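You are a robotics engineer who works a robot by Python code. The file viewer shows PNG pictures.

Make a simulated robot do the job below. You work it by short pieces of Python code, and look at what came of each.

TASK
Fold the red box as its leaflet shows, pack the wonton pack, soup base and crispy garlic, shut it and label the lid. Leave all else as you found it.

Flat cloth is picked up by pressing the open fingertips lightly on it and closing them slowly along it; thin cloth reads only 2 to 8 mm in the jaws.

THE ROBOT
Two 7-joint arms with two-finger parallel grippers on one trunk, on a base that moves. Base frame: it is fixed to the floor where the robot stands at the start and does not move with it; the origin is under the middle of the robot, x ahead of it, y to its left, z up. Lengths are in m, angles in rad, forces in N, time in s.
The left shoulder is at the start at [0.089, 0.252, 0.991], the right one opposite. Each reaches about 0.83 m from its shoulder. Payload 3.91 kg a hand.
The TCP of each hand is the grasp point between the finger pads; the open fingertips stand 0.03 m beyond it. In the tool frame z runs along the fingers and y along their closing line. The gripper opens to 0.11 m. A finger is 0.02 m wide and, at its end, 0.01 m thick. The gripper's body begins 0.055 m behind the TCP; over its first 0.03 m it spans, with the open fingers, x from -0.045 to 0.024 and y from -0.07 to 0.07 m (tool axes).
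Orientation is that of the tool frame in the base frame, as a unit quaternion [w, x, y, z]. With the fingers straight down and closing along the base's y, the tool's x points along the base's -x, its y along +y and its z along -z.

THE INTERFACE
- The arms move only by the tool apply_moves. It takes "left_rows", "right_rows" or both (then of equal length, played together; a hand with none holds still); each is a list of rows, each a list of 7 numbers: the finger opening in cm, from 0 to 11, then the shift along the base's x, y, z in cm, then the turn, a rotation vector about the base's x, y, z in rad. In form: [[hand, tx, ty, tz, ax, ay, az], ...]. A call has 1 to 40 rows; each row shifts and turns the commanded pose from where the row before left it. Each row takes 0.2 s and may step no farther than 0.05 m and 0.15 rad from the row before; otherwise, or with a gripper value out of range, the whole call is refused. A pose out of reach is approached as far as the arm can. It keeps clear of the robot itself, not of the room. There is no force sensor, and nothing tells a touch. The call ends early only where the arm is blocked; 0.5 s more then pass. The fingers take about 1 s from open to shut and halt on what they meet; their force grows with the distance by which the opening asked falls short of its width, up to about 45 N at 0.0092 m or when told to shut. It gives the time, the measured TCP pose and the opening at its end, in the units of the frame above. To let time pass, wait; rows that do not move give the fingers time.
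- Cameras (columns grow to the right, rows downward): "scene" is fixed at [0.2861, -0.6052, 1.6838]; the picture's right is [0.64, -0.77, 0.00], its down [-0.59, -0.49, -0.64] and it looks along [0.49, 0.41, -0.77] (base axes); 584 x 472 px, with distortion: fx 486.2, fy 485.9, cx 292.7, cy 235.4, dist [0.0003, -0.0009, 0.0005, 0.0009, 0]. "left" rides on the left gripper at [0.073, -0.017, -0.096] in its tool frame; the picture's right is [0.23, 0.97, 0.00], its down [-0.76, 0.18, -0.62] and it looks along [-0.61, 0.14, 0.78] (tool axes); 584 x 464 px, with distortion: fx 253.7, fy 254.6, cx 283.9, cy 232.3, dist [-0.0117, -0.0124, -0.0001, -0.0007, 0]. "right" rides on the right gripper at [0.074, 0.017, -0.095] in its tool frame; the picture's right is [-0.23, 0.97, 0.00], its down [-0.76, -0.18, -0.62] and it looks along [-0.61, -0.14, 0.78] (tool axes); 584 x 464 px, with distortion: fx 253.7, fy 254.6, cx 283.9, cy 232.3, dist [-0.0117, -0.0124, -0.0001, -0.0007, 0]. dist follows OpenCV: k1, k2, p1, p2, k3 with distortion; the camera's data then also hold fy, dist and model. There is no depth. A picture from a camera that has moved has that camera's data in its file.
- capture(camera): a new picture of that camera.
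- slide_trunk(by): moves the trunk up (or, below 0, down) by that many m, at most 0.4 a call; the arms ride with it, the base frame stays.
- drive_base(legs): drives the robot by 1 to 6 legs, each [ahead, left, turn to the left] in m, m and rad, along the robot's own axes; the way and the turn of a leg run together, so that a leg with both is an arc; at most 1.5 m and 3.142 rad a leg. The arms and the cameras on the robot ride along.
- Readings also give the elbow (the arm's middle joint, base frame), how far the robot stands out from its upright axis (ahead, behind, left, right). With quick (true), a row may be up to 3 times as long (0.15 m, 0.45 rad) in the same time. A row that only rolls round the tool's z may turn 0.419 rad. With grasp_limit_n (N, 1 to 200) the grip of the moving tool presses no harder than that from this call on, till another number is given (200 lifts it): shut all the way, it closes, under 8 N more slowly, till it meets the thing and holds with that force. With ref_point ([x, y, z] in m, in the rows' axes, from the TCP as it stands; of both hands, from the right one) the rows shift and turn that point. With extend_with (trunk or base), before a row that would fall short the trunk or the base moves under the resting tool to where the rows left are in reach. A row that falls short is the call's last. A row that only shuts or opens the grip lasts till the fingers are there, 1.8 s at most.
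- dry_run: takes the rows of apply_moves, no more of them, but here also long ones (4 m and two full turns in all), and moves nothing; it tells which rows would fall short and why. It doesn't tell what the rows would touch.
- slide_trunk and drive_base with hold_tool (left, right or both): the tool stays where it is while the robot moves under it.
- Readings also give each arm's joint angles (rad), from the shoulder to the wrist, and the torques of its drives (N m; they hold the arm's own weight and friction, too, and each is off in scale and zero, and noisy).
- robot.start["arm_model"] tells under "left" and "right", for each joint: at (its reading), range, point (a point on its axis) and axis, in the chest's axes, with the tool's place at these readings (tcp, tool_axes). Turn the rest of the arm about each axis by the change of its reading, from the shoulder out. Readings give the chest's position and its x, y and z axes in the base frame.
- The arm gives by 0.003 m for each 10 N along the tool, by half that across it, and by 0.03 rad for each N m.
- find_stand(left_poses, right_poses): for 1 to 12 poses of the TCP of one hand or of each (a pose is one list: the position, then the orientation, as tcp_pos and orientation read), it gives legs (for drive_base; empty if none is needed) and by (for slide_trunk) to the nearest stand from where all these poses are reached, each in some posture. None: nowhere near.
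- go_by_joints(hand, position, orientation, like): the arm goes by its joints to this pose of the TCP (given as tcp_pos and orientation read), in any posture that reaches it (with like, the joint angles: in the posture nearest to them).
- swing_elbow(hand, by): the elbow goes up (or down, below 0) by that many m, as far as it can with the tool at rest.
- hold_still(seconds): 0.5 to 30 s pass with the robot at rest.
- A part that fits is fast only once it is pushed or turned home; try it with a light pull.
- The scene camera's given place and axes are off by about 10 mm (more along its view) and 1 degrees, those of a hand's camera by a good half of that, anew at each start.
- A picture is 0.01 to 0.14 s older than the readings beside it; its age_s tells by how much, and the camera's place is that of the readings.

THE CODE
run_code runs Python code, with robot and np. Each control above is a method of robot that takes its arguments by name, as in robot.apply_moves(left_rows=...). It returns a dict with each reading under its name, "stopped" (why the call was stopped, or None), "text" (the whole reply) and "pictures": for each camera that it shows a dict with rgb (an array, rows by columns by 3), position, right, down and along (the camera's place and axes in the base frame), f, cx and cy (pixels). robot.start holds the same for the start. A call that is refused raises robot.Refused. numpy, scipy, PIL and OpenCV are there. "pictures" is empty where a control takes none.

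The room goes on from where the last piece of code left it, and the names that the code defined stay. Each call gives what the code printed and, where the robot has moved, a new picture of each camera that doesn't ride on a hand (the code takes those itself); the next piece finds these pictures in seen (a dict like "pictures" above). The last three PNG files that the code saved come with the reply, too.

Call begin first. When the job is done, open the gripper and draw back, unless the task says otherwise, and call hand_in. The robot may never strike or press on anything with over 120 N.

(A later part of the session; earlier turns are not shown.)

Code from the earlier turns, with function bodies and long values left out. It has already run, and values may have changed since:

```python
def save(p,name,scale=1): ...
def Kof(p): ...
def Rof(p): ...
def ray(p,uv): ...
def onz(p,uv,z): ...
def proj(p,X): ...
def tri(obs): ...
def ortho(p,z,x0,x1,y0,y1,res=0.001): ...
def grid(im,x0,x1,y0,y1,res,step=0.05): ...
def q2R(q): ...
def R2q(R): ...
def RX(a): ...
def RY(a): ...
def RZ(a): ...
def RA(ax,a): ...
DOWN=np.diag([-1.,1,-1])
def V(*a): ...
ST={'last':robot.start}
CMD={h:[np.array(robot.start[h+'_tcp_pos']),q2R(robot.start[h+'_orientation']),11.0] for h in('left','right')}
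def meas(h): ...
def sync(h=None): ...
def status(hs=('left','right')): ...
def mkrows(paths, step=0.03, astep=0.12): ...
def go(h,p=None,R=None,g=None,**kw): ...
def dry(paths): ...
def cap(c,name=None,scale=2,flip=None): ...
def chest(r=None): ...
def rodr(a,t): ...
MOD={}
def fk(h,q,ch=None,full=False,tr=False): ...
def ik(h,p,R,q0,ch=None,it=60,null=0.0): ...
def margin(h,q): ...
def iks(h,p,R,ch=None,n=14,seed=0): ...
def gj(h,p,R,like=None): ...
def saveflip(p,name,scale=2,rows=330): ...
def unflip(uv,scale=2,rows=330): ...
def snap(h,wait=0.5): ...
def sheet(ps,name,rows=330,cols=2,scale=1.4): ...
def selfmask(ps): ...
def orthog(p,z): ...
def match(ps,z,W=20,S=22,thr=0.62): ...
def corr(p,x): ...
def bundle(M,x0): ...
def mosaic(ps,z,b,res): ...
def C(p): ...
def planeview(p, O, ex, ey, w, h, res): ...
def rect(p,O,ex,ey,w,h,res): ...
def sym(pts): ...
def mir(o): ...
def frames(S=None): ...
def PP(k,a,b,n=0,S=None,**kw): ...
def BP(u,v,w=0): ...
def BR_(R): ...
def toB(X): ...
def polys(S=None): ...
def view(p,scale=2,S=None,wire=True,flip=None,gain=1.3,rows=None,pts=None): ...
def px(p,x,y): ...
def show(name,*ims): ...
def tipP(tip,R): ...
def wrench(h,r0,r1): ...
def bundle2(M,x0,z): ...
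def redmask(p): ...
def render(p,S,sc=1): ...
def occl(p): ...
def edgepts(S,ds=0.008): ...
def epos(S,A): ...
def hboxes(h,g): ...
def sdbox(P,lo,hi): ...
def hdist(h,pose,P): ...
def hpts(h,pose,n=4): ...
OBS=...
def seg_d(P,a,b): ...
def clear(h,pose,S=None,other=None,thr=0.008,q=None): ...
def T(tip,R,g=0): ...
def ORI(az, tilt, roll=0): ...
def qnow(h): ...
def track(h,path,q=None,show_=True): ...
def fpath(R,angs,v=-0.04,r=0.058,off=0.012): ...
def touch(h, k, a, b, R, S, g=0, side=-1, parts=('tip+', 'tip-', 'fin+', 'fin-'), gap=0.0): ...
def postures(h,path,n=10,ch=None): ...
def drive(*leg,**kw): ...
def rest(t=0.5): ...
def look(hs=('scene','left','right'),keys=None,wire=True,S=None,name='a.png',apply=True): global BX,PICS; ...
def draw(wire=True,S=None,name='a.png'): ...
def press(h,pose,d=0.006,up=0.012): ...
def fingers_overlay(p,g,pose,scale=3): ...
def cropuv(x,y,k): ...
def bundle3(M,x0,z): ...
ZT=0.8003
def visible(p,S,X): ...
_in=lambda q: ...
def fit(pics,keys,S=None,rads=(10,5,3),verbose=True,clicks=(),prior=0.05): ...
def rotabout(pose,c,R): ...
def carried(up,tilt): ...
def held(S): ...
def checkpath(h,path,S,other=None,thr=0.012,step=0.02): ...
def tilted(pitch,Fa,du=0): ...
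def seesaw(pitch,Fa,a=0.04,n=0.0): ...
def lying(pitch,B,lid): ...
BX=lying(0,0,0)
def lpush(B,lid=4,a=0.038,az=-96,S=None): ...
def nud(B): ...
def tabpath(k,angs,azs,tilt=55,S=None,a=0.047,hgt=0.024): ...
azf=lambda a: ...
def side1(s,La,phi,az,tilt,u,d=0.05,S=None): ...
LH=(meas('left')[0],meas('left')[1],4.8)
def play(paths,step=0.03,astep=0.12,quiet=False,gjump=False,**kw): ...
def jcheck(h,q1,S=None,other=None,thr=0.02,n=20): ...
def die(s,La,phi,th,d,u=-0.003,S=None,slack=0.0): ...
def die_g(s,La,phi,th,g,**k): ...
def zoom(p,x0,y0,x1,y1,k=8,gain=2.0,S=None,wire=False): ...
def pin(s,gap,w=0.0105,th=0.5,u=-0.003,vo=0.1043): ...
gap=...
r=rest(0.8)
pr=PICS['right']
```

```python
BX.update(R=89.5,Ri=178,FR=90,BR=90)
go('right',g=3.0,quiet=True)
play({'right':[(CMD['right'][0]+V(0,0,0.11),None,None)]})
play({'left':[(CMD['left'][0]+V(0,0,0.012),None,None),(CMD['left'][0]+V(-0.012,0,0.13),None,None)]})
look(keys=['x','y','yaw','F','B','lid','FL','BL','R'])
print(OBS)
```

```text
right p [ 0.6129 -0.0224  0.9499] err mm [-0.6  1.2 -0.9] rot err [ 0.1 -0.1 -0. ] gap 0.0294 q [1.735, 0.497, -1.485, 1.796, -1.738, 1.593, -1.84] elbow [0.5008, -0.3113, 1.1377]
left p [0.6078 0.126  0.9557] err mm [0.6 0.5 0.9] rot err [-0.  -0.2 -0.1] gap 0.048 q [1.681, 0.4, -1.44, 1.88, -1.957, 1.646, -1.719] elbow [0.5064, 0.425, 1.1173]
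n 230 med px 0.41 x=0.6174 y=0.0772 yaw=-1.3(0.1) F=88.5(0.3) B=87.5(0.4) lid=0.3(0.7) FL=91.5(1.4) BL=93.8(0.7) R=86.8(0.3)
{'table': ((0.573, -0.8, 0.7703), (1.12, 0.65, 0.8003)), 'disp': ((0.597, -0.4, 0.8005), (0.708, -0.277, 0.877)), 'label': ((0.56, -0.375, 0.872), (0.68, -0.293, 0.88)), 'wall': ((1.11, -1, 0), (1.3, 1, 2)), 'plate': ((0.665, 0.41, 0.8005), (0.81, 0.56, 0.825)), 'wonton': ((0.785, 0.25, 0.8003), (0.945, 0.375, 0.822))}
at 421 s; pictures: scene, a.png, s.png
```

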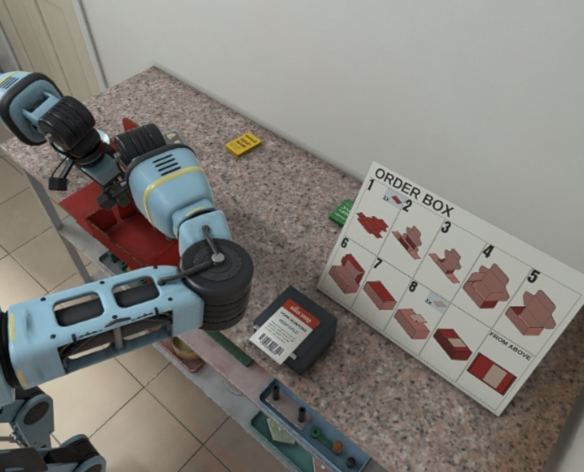

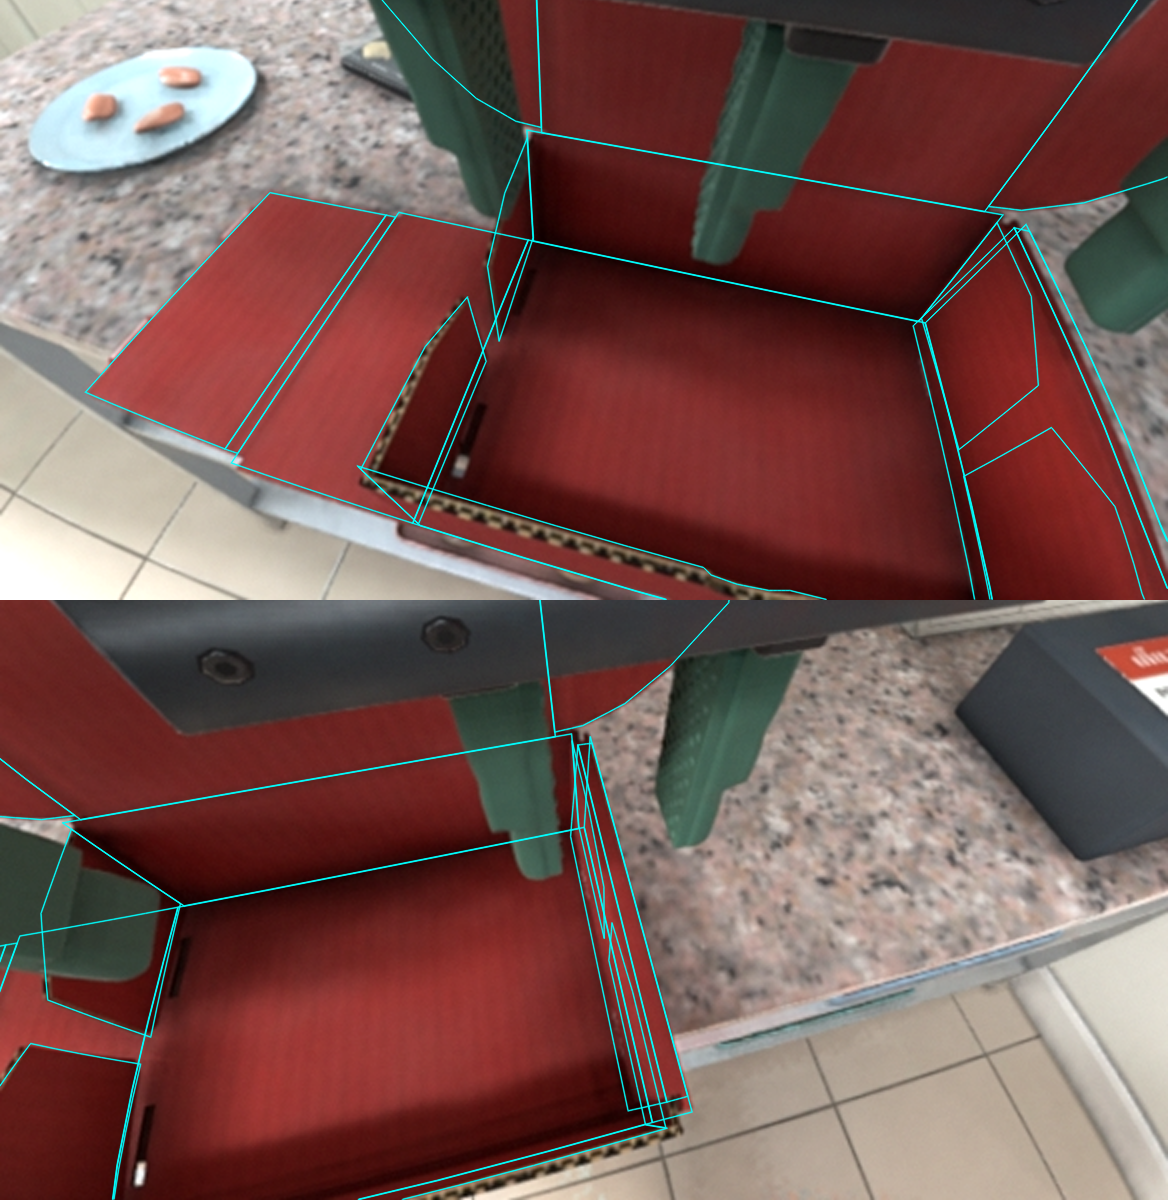

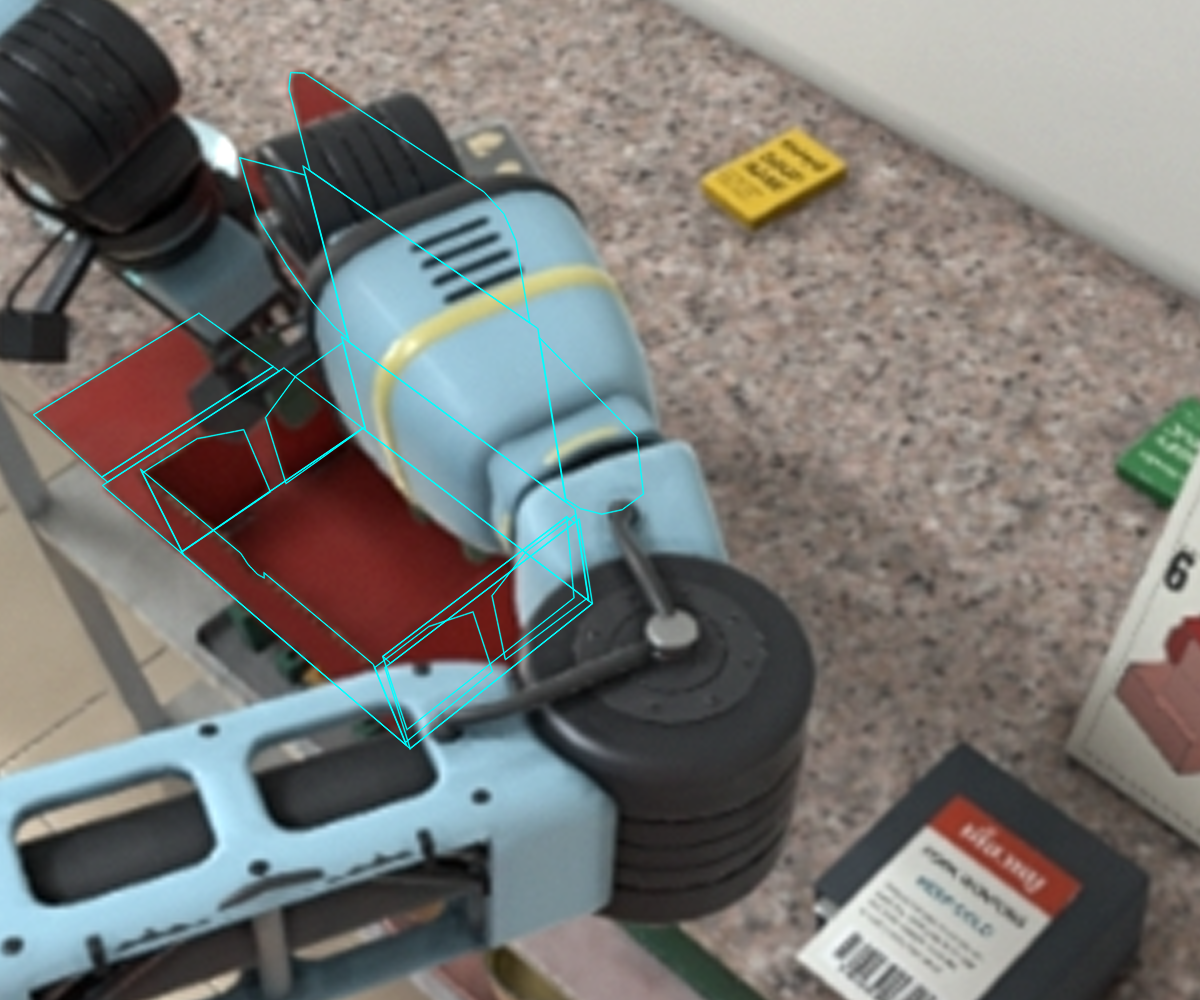

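```python
sch1=[(0,0,30,72,-.053),(8,8,32,72,-.051),(18,15,36,72,-.046),(30,16,42,74,-.042),(42,17,50,76,-.037),(54,18,58,76,-.032),(66,19,66,74,-.027),(78,20,73,70,-.023),(90,22,78,66,-.02),(91,36,80,62,-.018),(91,50,82,58,-.016),(91,64,82,54,-.014),(91.5,78,82,50,-.012),(91.5,92,82,47,-.01),(91.5,103,82,45,-.01),(91.5,113,82,44,-.01),(91.5,122,82,43,-.01)]
RHd=BR_(RY(-10)@DOWN)
for v,g in((-0.052,4.8),(-0.05,4.0),(-0.048,3.6)):
    RH=T(BP(0.005,v,0.0012+0.0017),RHd,g); print(v,g,clear('right',RH,BX))
RH=T(BP(0.005,-0.05,0.0012+0.0017),RHd,4.0)
p1=[side1('L',*s) for s in sch1]
for s,P in zip(sch1,p1): print(s,np.round(P[0],3),clear('left',P,dict(BX,L=s[0],Li=s[1]),RH))
res=postures('left',p1,n=14)
print(LH)
```

```text
-0.052 4.8 {'tip+/base': -0.6, 'tip-/base': -0.6, 'body/FR': 6.9, 'body/R': 2.1, 'body/Rs': 1.6, 'tip-/Ri': 7.3, 'fin-/Ri': 5.2, 'body/Ri': 1.6, 'tip+/table': 1.2, 'tip-/table': 1.2}
-0.05 4.0 {'tip+/base': -0.6, 'tip-/base': -0.6, 'body/FR': 6.9, 'body/R': 2.1, 'body/Rs': 1.6, 'body/Ri': 1.6, 'tip+/table': 1.2, 'tip-/table': 1.2}
-0.048 3.6 {'tip+/base': -0.6, 'tip-/base': -0.6, 'body/FR': 6.9, 'body/R': 2.9, 'body/Rs': 1.6, 'body/Ri': 1.6, 'tip+/table': 1.2, 'tip-/table': 1.2}
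(0, 0, 30, 72, -0.053) [0.545 0.33  0.794] {'tip+/Li': 1.5, 'tip-/Li': -0.1, 'fin-/Li': 6.9, 'tip+/table': 0.6, 'tip-/table': -4.6}
(8, 8, 32, 72, -0.051) [0.548 0.332 0.823] {'tip+/Li': -0.1, 'tip-/Li': 1.2, 'fin-/Li': 5.7, 'tip+/table': 5.3, 'tip-/table': 3.7}
(18, 15, 36, 72, -0.046) [0.554 0.328 0.853] {'tip+/Li': -0.1, 'tip-/Li': 4.3, 'fin+/Li': 7.3, 'fin-/Li': 7.2}
(30, 16, 42, 74, -0.042) [0.559 0.318 0.879] {'tip+/Li': -0.0, 'tip-/Li': 4.6}
(42, 17, 50, 76, -0.037) [0.567 0.302 0.902] {'tip+/Li': -0.0, 'tip-/Li': 5.9}
(54, 18, 58, 76, -0.032) [0.574 0.279 0.922] {'tip+/Li': -0.0, 'tip-/Li': 4.1}
(66, 19, 66, 74, -0.027) [0.583 0.252 0.936] {'tip+/Li': -0.0, 'tip-/Li': 3.4}
(78, 20, 73, 70, -0.023) [0.589 0.222 0.944] {'tip+/Li': -0.1, 'tip-/Li': 2.0}
(90, 22, 78, 66, -0.02) [0.594 0.191 0.945] {'tip+/Li': -0.1, 'tip-/Li': 1.8}
(91, 36, 80, 62, -0.018) [0.597 0.176 0.941] {'tip+/Li': -0.1, 'tip-/Li': 0.7}
(91, 50, 82, 58, -0.016) [0.6   0.166 0.936] {'tip+/Li': -0.1, 'tip-/Li': 0.1}
(91, 64, 82, 54, -0.014) [0.602 0.157 0.928] {'tip+/Li': 0.2, 'tip-/Li': -0.0}
(91.5, 78, 82, 50, -0.012) [0.604 0.149 0.919] {'tip+/Li': -0.1, 'tip-/Li': 0.1}
(91.5, 92, 82, 47, -0.01) [0.606 0.145 0.91 ] {'tip+/Li': -0.0, 'tip-/Li': 0.8}
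(91.5, 103, 82, 45, -0.01) [0.606 0.144 0.901] {'tip+/Li': 0.0, 'tip-/Li': -0.1}
(91.5, 113, 82, 44, -0.01) [0.606 0.144 0.893] {'tip+/Li': 0.9, 'tip-/Li': -0.1}
(91.5, 122, 82, 43, -0.01) [0.606 0.146 0.886] {'tip+/Li': 0.9, 'tip-/Li': -0.1, 'fin+/Li': 6.5, 'fin-/Li': 5.6}
   m 0.39 [-0.11  0.35  0.05  1.98  1.36 -0.51  2.03] elb [0.09 0.44 0.9 ] end [ 0.84  0.48 -0.63  1.87  1.17 -1.34  2.48]
   m 0.39 [-0.    0.86 -0.4   1.98 -0.93 -0.05 -1.62] elb [0.15 0.57 0.97] end [ 1.33  0.75 -1.33  1.87 -1.69  0.84 -0.51]
   m 0.39 [ 0.09  0.97 -0.56  1.98 -1.35 -0.17 -1.12] elb [0.17 0.59 0.99] end [ 1.17  0.71 -1.11  1.87 -1.77  0.98 -0.54]
(array([0.6202, 0.1252, 0.8356]), array([[-0.9836,  0.0201,  0.1792],
       [ 0.0197,  0.9998, -0.0038],
       [-0.1793, -0.0002, -0.9838]]), 4.8)
at 421 s; pictures: none, as the robot has not moved
```

```python
pl=PICS['left']; view(pl,2,BX,False)
for xy in ((3,322),(50,343),(95,364),(300,470),(380,503)):
    print(xy,onz(pl,px(pl,*xy),ZT))
show('b.png',zoom(pl,0,250,500,560,k=5,gain=1.3))
RH=T(BP(0.002,-0.05,0.0012+0.0012),BR_(RY(-4)@DOWN),4.0); print(clear('right',RH,BX,CMD['left'],q=qnow('right')))
```

```text
(3, 322) [0.5789 0.4117 0.8003]
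(50, 343) [0.5771 0.378  0.8003]
(95, 364) [0.5748 0.348  0.8003]
(300, 470) [0.5602 0.2323 0.8003]
(380, 503) [0.5573 0.1966 0.8003]
{'tip+/base': -0.6, 'tip-/base': -0.6, 'body/R': 5.2, 'body/Rs': 4.7, 'body/Ri': 4.7, 'tip+/table': 1.7, 'tip-/table': 1.7, 'body/O.tip-': 7.1, 'joint/O.fin-': 14.5, 'joint/O.body': -4.1}
at 421 s; pictures: b.png
```

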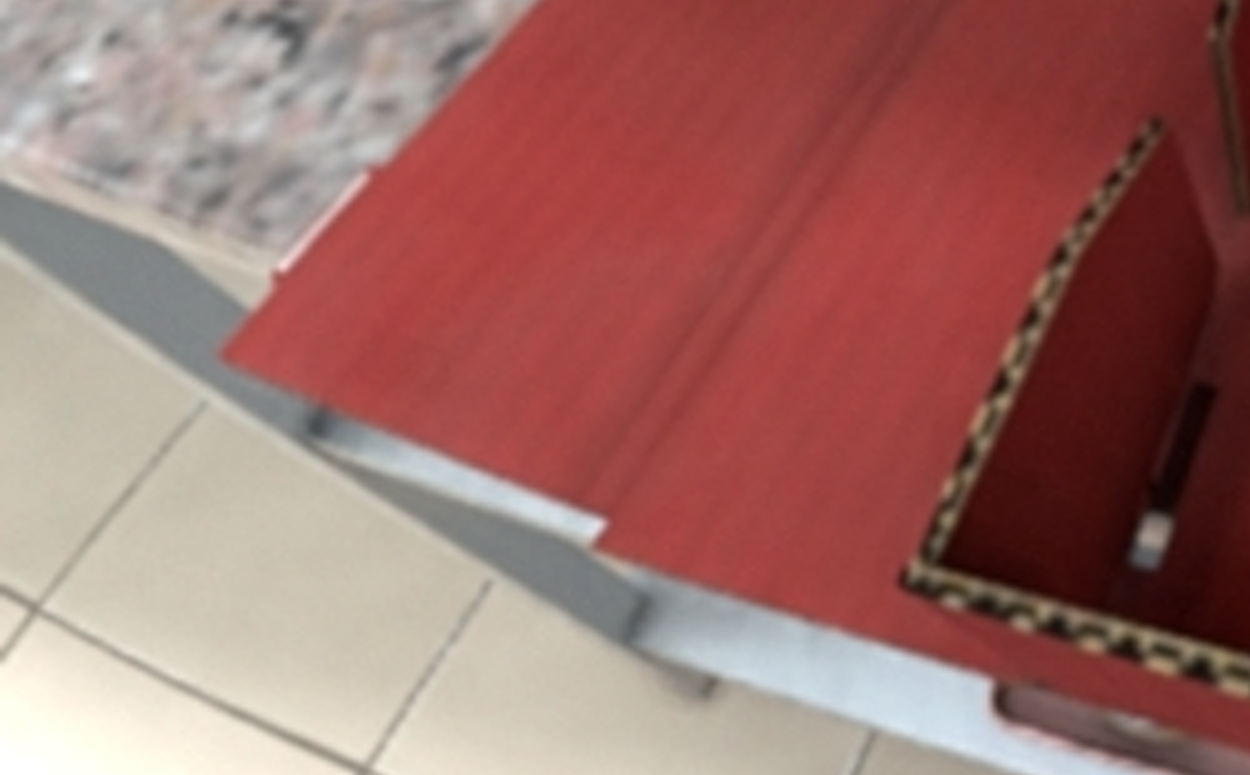

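```python
sch1[0]=(0,0,30,72,-.054); sch1[1]=(8,8,32,72,-.052)
p1=[side1('L',*s) for s in sch1]
pre=(p1[0][0]+V(-0.004,0,-0.012),p1[0][1],0)
pre0=(pre[0]+V(-0.05,0.01,0.0),p1[0][1],0)
preUp=(pre[0]+V(-0.08,0.03,0.12),p1[0][1],0)
print(MOD['left']['rng'])
for P in (preUp,p1[0],p1[4],p1[8],p1[-1]):
    print('pose',np.round(P[0],3))
    for m,q,el in iks('left',P[0],P[1],n=24)[:7]: print('  %.2f'%m,np.round(q,2),np.round(el,2))
print(robot.start.keys() if hasattr(robot.start,'keys') else '')
```

```text
[[-1.1519  2.9671]
 [-0.4014  2.5656]
 [-2.5656  2.5656]
 [ 0.0349  2.5133]
 [-2.8623  2.8623]
 [-2.0071  2.0071]
 [-3.002   3.002 ]]
pose [0.46  0.36  0.903]
  0.10 [-0.38  0.21  0.42  2.41  1.37 -0.81  2.16] [0.   0.41 0.94]
  0.10 [ 0.52  1.59 -1.3   2.42 -1.37 -0.68 -0.88] [0.21 0.66 1.17]
  0.10 [ 0.12  1.6  -0.91  2.42 -1.37 -0.69 -0.88] [0.22 0.66 1.17]
  0.10 [-0.67  1.    0.18  2.42 -0.8  -0.09 -1.67] [0.06 0.61 1.08]
  0.10 [-0.41  0.27  0.39  2.42 -1.77  0.74 -0.96] [-0.    0.43  0.95]
pose [0.544 0.33  0.795]
  0.53 [-0.11  0.35  0.06  1.98  1.36 -0.51  2.03] [0.09 0.44 0.9 ]
  0.53 [ 0.57  1.17 -1.21  1.98 -1.36 -0.49 -0.91] [0.24 0.62 1.04]
  0.53 [-0.01  0.86 -0.39  1.98 -0.93 -0.05 -1.62] [0.15 0.57 0.97]
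  0.53 [ 0.09  0.98 -0.57  1.98 -1.36 -0.18 -1.11] [0.17 0.59 0.99]
  0.53 [-0.11  0.37  0.04  1.98 -1.78  0.49 -1.1 ] [0.09 0.45 0.9 ]
pose [0.567 0.302 0.902]
  0.41 [ 0.11  0.9  -0.21  2.1   1.8  -0.41  2.06] [0.18 0.58 0.98]
  0.41 [ 0.1   0.34  0.18  2.1   1.45 -1.02  2.11] [0.15 0.44 0.88]
  0.41 [ 1.13  1.32 -1.54  2.1  -2.01 -0.27 -0.15] [0.28 0.64 1.11]
  0.41 [ 0.31  1.16 -0.56  2.1  -0.64  0.16 -1.66] [0.22 0.62 1.04]
  0.41 [ 0.19  1.06 -0.38  2.1  -1.08  0.25 -1.27] [0.2  0.61 1.02]
  0.41 [ 0.08  0.53  0.07  2.1  -1.6   0.82 -1.01] [0.15 0.5  0.91]
  0.19 [-0.96  2.17  0.27  2.1   1.61  0.82  2.78] [0.4  0.59 1.21]
pose [0.594 0.191 0.945]
  0.53 [ 0.98  0.93 -0.92  1.98  1.84 -0.68  2.23] [0.34 0.58 1.03]
  0.53 [ 0.61  0.52 -0.3   1.98  1.49 -1.21  2.29] [0.3  0.48 0.92]
  0.53 [ 1.42  1.03 -1.49  1.98 -0.94  0.43 -1.14] [0.37 0.59 1.1 ]
  0.53 [ 1.08  0.97 -1.06  1.98 -1.23  0.61 -0.95] [0.35 0.59 1.05]
  0.53 [ 0.7   0.71 -0.5   1.98 -1.53  0.99 -0.84] [0.31 0.53 0.95]
  0.12 [ 2.16  0.83 -2.45  1.98 -2.42 -0.35  0.57] [0.44 0.56 1.22]
  0.06 [-1.09  2.24  0.85  1.98  0.38  0.3  -2.28] [0.42 0.57 1.2 ]
pose [0.606 0.146 0.886]
  0.64 [ 1.39  0.76 -1.4   1.87 -1.66  0.8  -0.51] [0.43 0.53 1.06]
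  0.64 [ 1.1   0.68 -1.02  1.87 -1.8   1.05 -0.56] [0.4  0.51 1.  ]
  0.55 [ 0.78  0.38 -0.52  1.87  1.1  -1.45  2.43] [0.35 0.44 0.92]
  0.54 [ 1.87  0.71 -2.03  1.87 -1.37  0.41 -0.54] [0.47 0.52 1.16]
  0.02 [-1.06  2.54  0.83  1.87  2.17 -0.21  2.33] [0.49 0.49 1.22]
dict_keys(['stopped', 'text', 'time', 'left_tcp_pos', 'left_orientation', 'left_finger_gap', 'left_joint angles', 'left_joint torques', 'left_elbow', 'right_tcp_pos', 'right_orientation', 'right_finger_gap', 'right_joint angles', 'right_joint torques', 'right_elbow', 'trunk travel left (down, up)', 'robot x, y, heading', 'stands out', 'chest position', 'chest axes', 'pictures', 'arm_model'])
at 421 s; pictures: none, as the robot has not moved
```

```python
pth=[(V(0.575,0.30,0.975),None,0)]
checkpath('left',pth,BX,CMD['right'])
play({'left':pth})
preUp=(V(0.52,0.37,0.94),p1[0][1],0)
q1,e=ik('left',preUp[0],preUp[1],[-0.1,0.4,0.2,2.25,-1.7,0.85,-1.0]); print(np.round(q1,2),e)
jcheck('left',q1,BX,CMD['right'])
```

```text
left 9 steps; nearest: {}
left p [0.5751 0.2999 0.9754] err mm [ 0.1 -0.1  0.4] rot err [-0.1 -0.1 -0.4] gap 0.0 q [1.658, 0.956, -1.358, 2.206, -1.868, 1.587, -1.943] elbow [0.4093, 0.5808, 1.138]
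[-0.19  0.4   0.38  2.4  -1.92  0.8  -0.65] 6.066600494535654e-07
joint path: range [0.52   0.1654 0.94  ] [0.5746 0.37   0.9921] {}
at 423 s; pictures: scene
```

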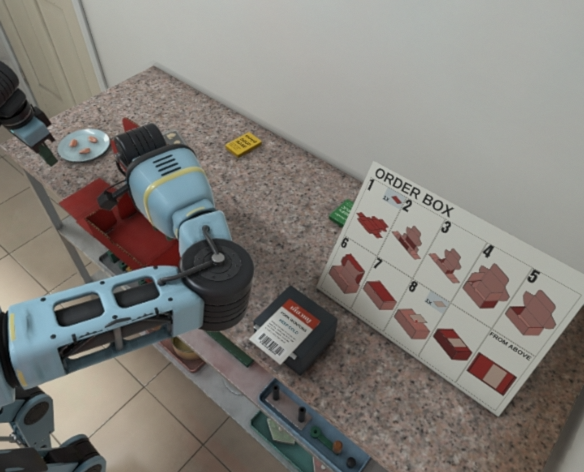

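```python
above=(RH[0]+V(0,0,0.115),RH[1],4.0)
checkpath('right',[above,RH],BX,CMD['left'])
go('right',*above,quiet=True); press('right',RH,d=0.009)
jcheck('left',q1,BX,CMD['right'])
gj('left',preUp[0],preUp[1],q1)
look(keys=['x','y','yaw'])
```

```text
right 9 steps; nearest: {'tip+/base': (-0.6, 8), 'tip-/base': (-0.6, 8), 'body/FR': (10.6, 8), 'body/R': (5.2, 8), 'body/Rs': (4.7, 8), 'fin-/Ri': (11.2, 8), 'body/Ri': (4.7, 8), 'tip+/table': (1.7, 8), 'tip-/table': (1.7, 8)}
right press force [  1.4   4.4 -22. ] err [1.2 1.3 9.6]
joint path: range [0.5193 0.1656 0.9414] [0.5736 0.3703 0.9929] {}
left p [0.5211 0.3697 0.9411] err mm [ 1.1 -0.3  1.1] rot err [-0.1 -0.  -0.2] gap 0.0 q [-0.276, 0.635, 0.298, 2.391, -1.957, 0.564, -0.503] elbow [0.0694, 0.5295, 0.9657]
n 265 med px 0.94 x=0.6176 y=0.0753 yaw=-0.4(0.1)
at 434 s; pictures: scene, a.png, s.png
```

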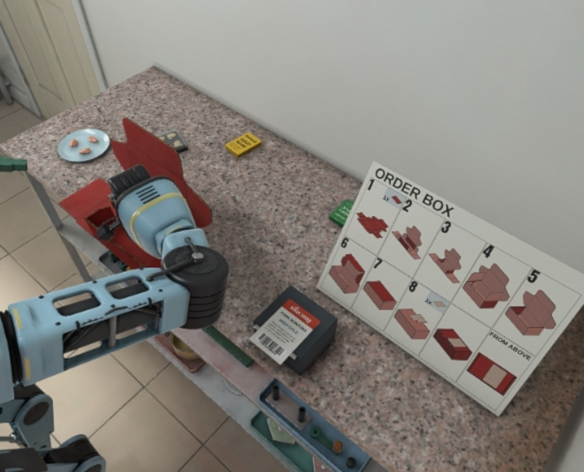

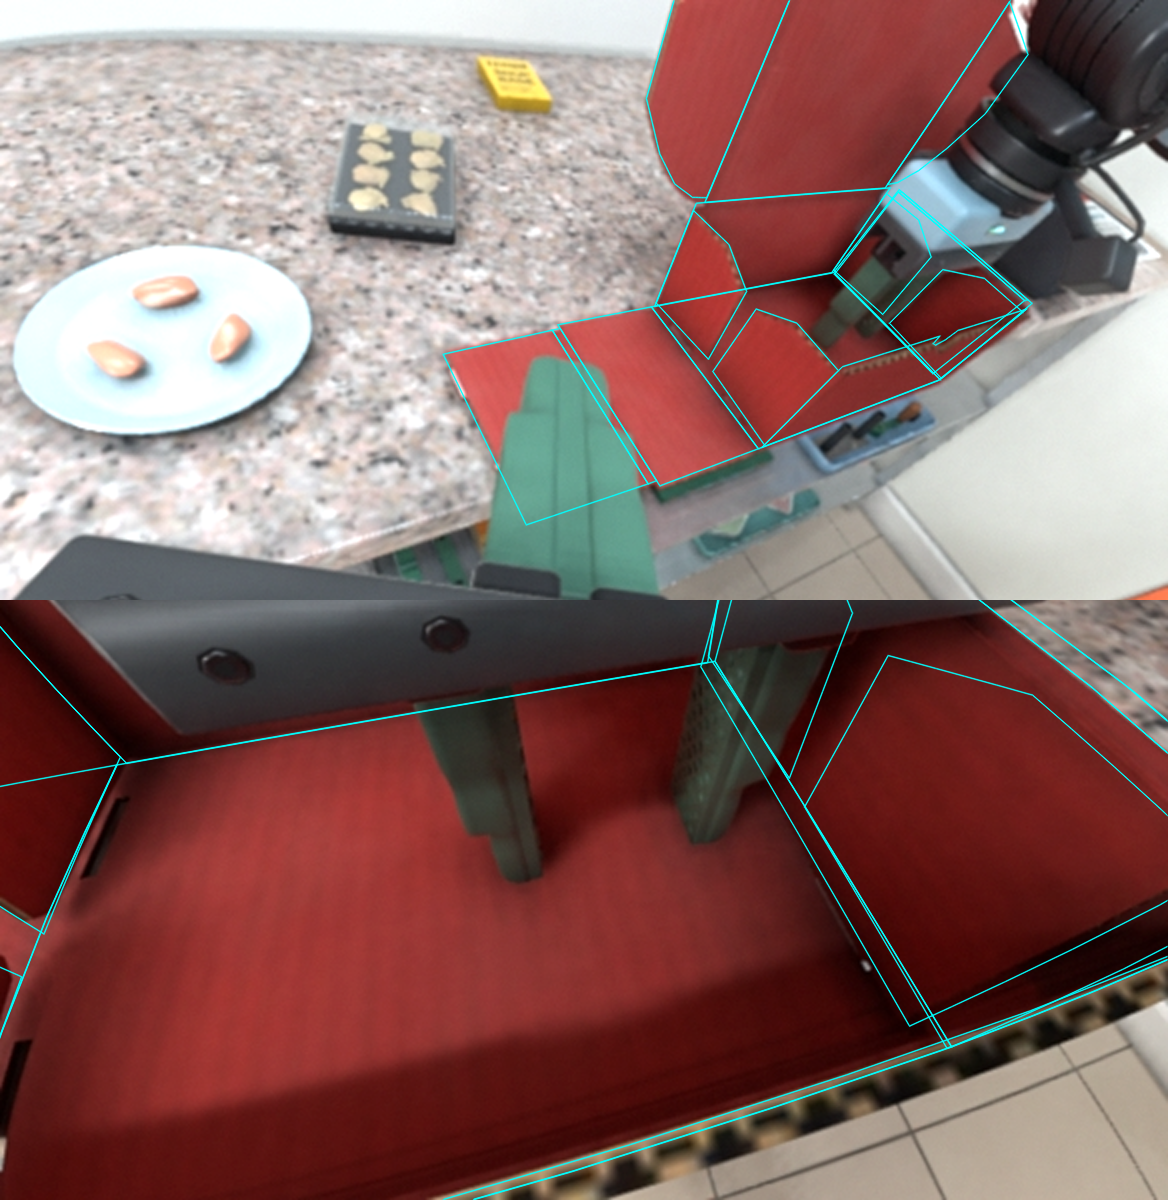

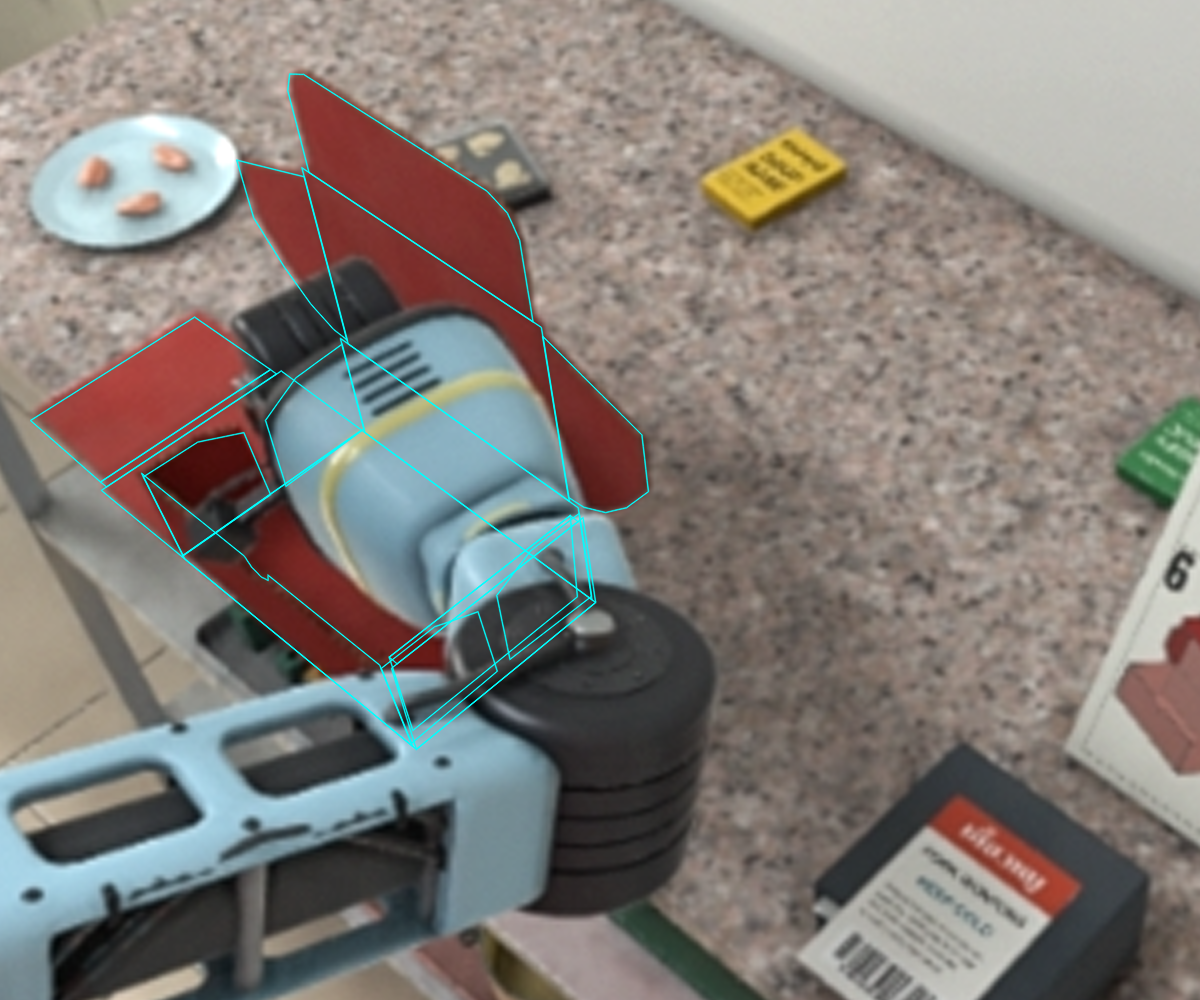

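```python
BX.update(x=0.6176,y=0.076,yaw=-0.9)
p1=[side1('L',*s) for s in sch1]
pre=(p1[0][0]+V(-0.003,0,-0.010),p1[0][1],0)
pre0=(pre[0]+V(-0.035,0.01,0.0),p1[0][1],0)
checkpath('left',[pre0,pre],BX,CMD['right']); track('left',[pre0,pre]+p1)
r=dry({'left':[pre0,pre]+p1})
if 'every row' in r['text']:
    play({'left':[pre0]}); look(keys=['x','y','yaw'],apply=False)
```

```text
left 10 steps; nearest: {'tip+/Li': (11.8, 9), 'tip-/Li': (10.1, 9), 'fin-/Li': (11.7, 9), 'tip+/table': (6.0, 9), 'tip-/table': (0.9, 9)}
left track: min margin 0.20 err 0.0000 [ 1.11  0.68 -1.03  1.87 -1.8   1.03 -0.54]
every row is in reach
left p [0.5065 0.3371 0.7853] err mm [ 1.7 -1.4  0.3] rot err [-0.1 -0.1  0. ] gap 0.0 q [-0.232, 0.55, -0.061, 2.007, -1.491, 0.262, -1.297] elbow [0.0666, 0.5002, 0.9394]
n 214 med px 0.82 x=0.6183 y=0.0740 yaw=-0.6(0.1)
at 436 s; pictures: scene, a.png, s.png
```

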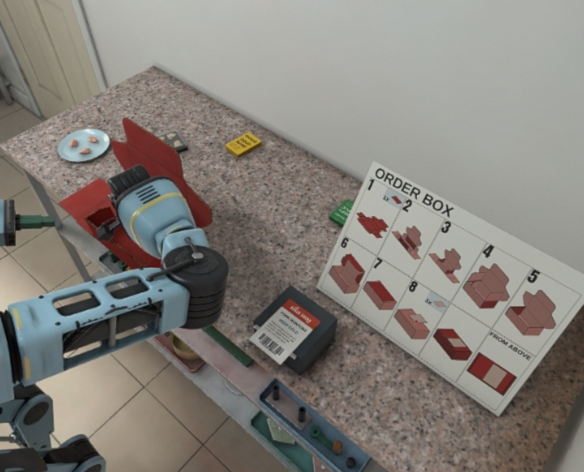

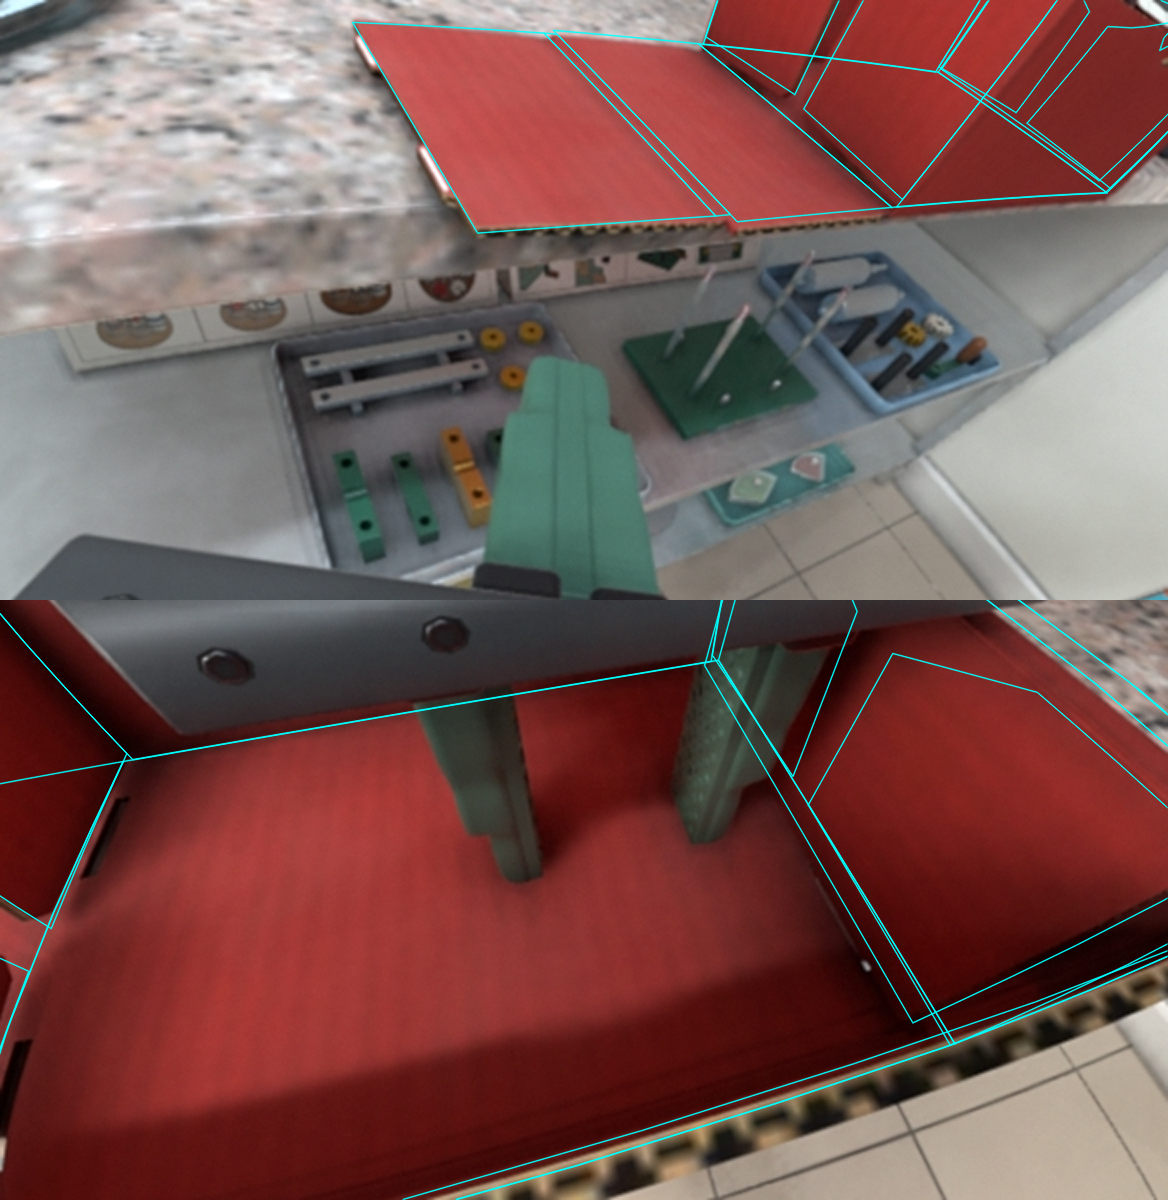

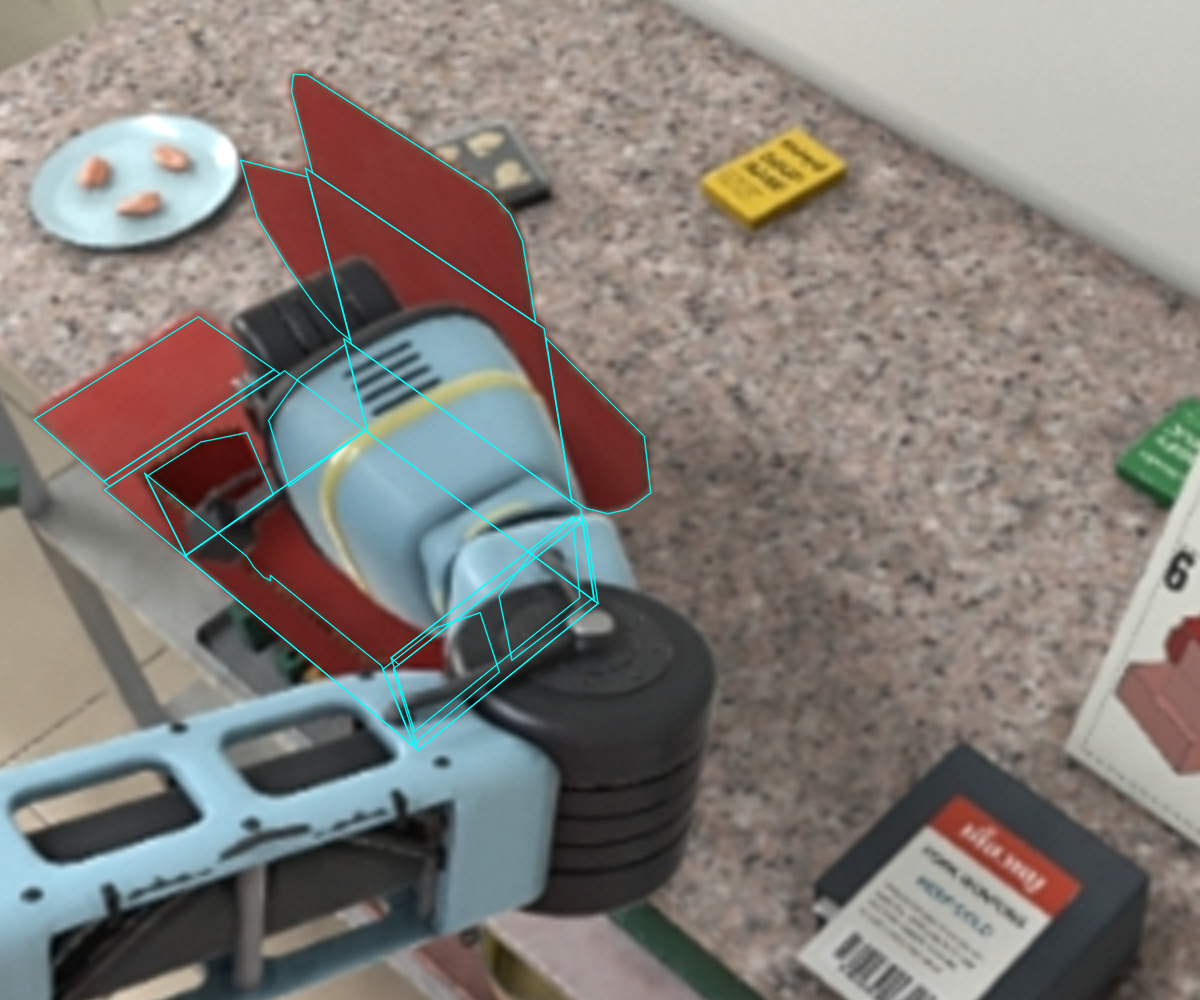

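```python
pl=PICS['left']; view(pl,2,BX,False)
print([onz(pl,px(pl,*xy),ZT) for xy in ((10,240),(250,222),(435,207))], onz(pl,px(pl,478,233),ZT+0.002))
play({'left':[pre,p1[0]]},step=0.012,quiet=True)
play({'left':p1[1:4]},step=0.015)
look(keys=['L','Li'],S=dict(BX,L=30,Li=16))
```

```text
[array([0.5772, 0.4264, 0.8003]), array([0.5744, 0.384 , 0.8003]), array([0.5742, 0.3425, 0.8003])] [0.5597 0.337  0.8023]
left p [0.5593 0.3159 0.8818] err mm [ 1.4 -0.1  2.8] rot err [0.2 0.2 0.1] gap 0.0 q [-0.019, 0.714, -0.063, 2.128, -1.7, 0.464, -0.862] elbow [0.1353, 0.544, 0.9468]
n 285 med px 0.71 L=29.8(0.1) Li=17.1(0.3)
at 440 s; pictures: scene, a.png, s.png
```

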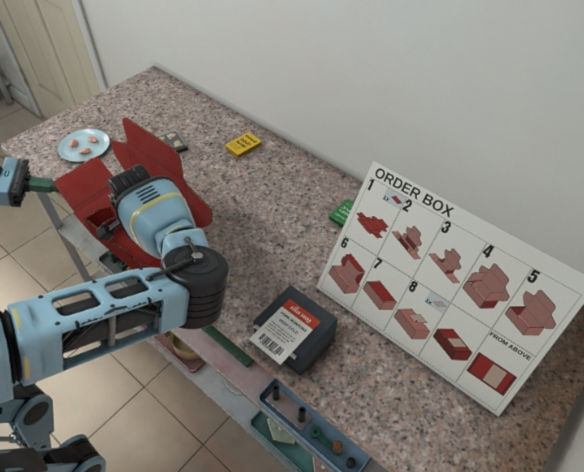

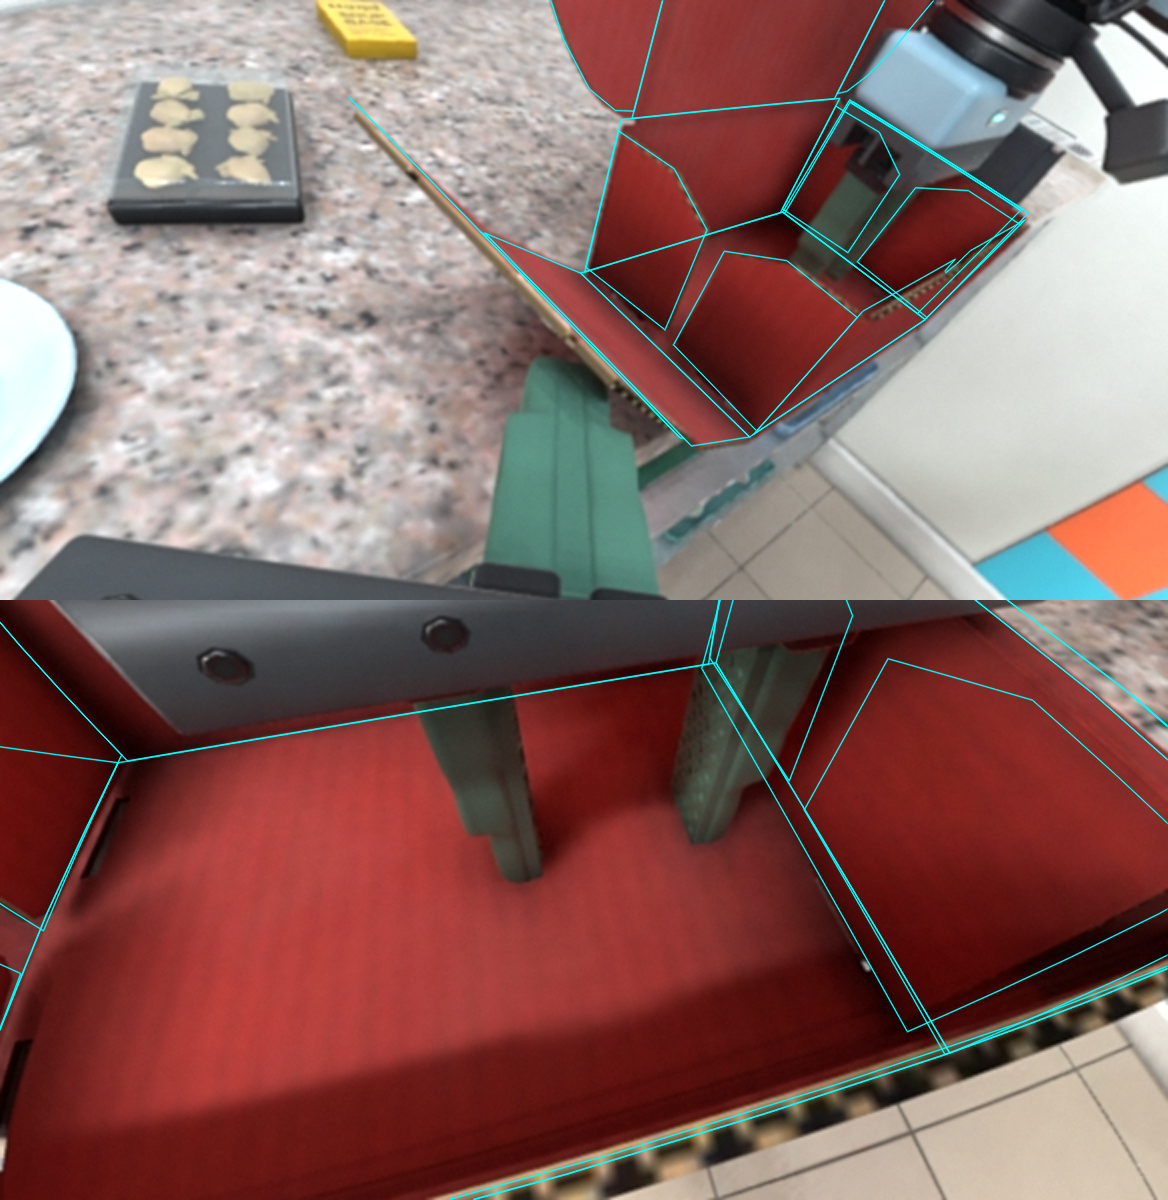

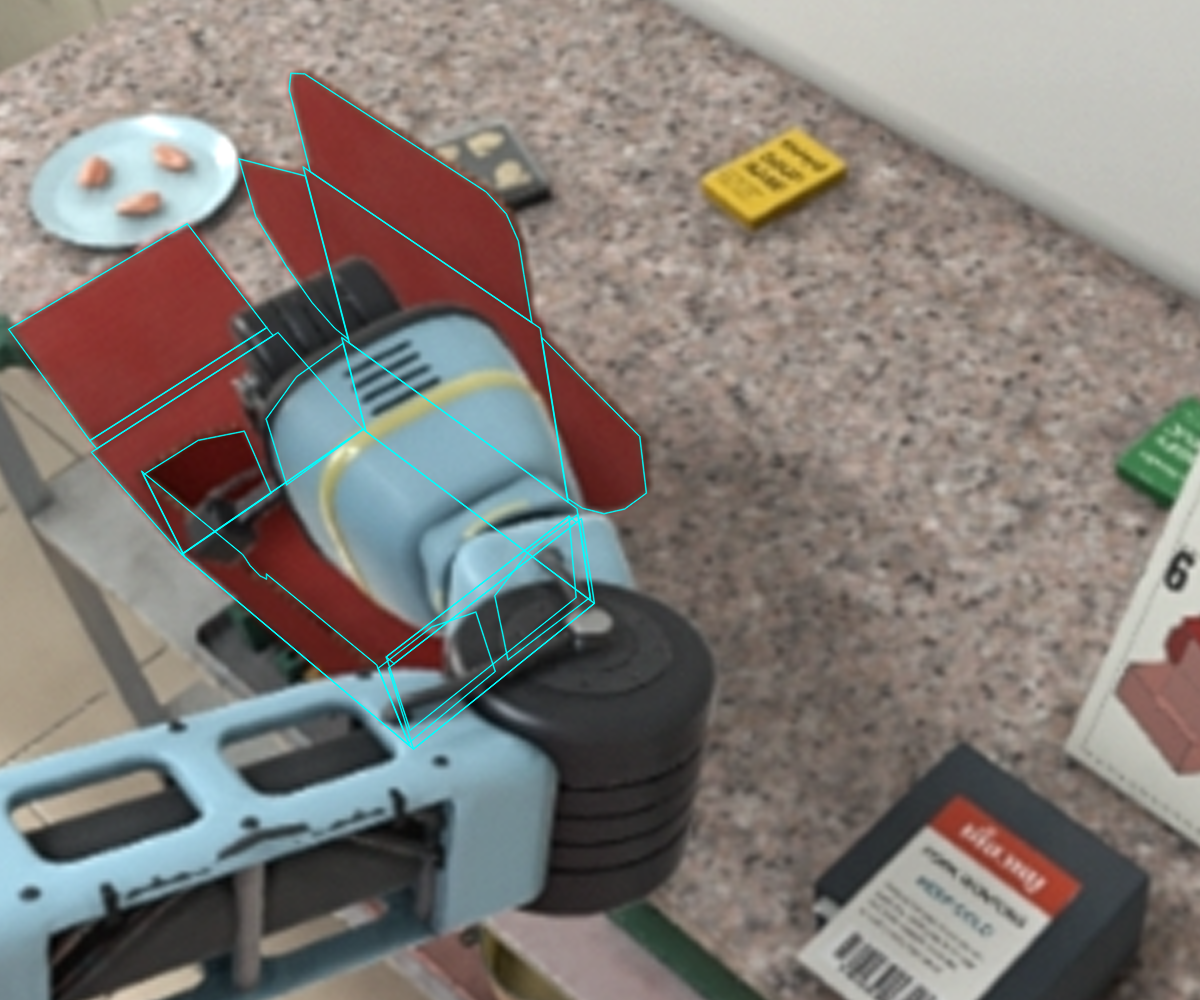

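```python
play({'left':p1[4:10]},step=0.015)
look(keys=['L','Li'],S=dict(BX,L=90,Li=36))
```

```text
left p [0.5977 0.1751 0.9419] err mm [1.1 0.2 0.6] rot err [ 0.1 -0.  -0.2] gap 0.0 q [0.763, 0.665, -0.553, 1.965, -1.616, 1.058, -0.78] elbow [0.3295, 0.5185, 0.9548]
n 167 med px 0.54 L=90.8(0.4) Li=35.5(1.2)
at 444 s; pictures: scene, a.png, s.png
```

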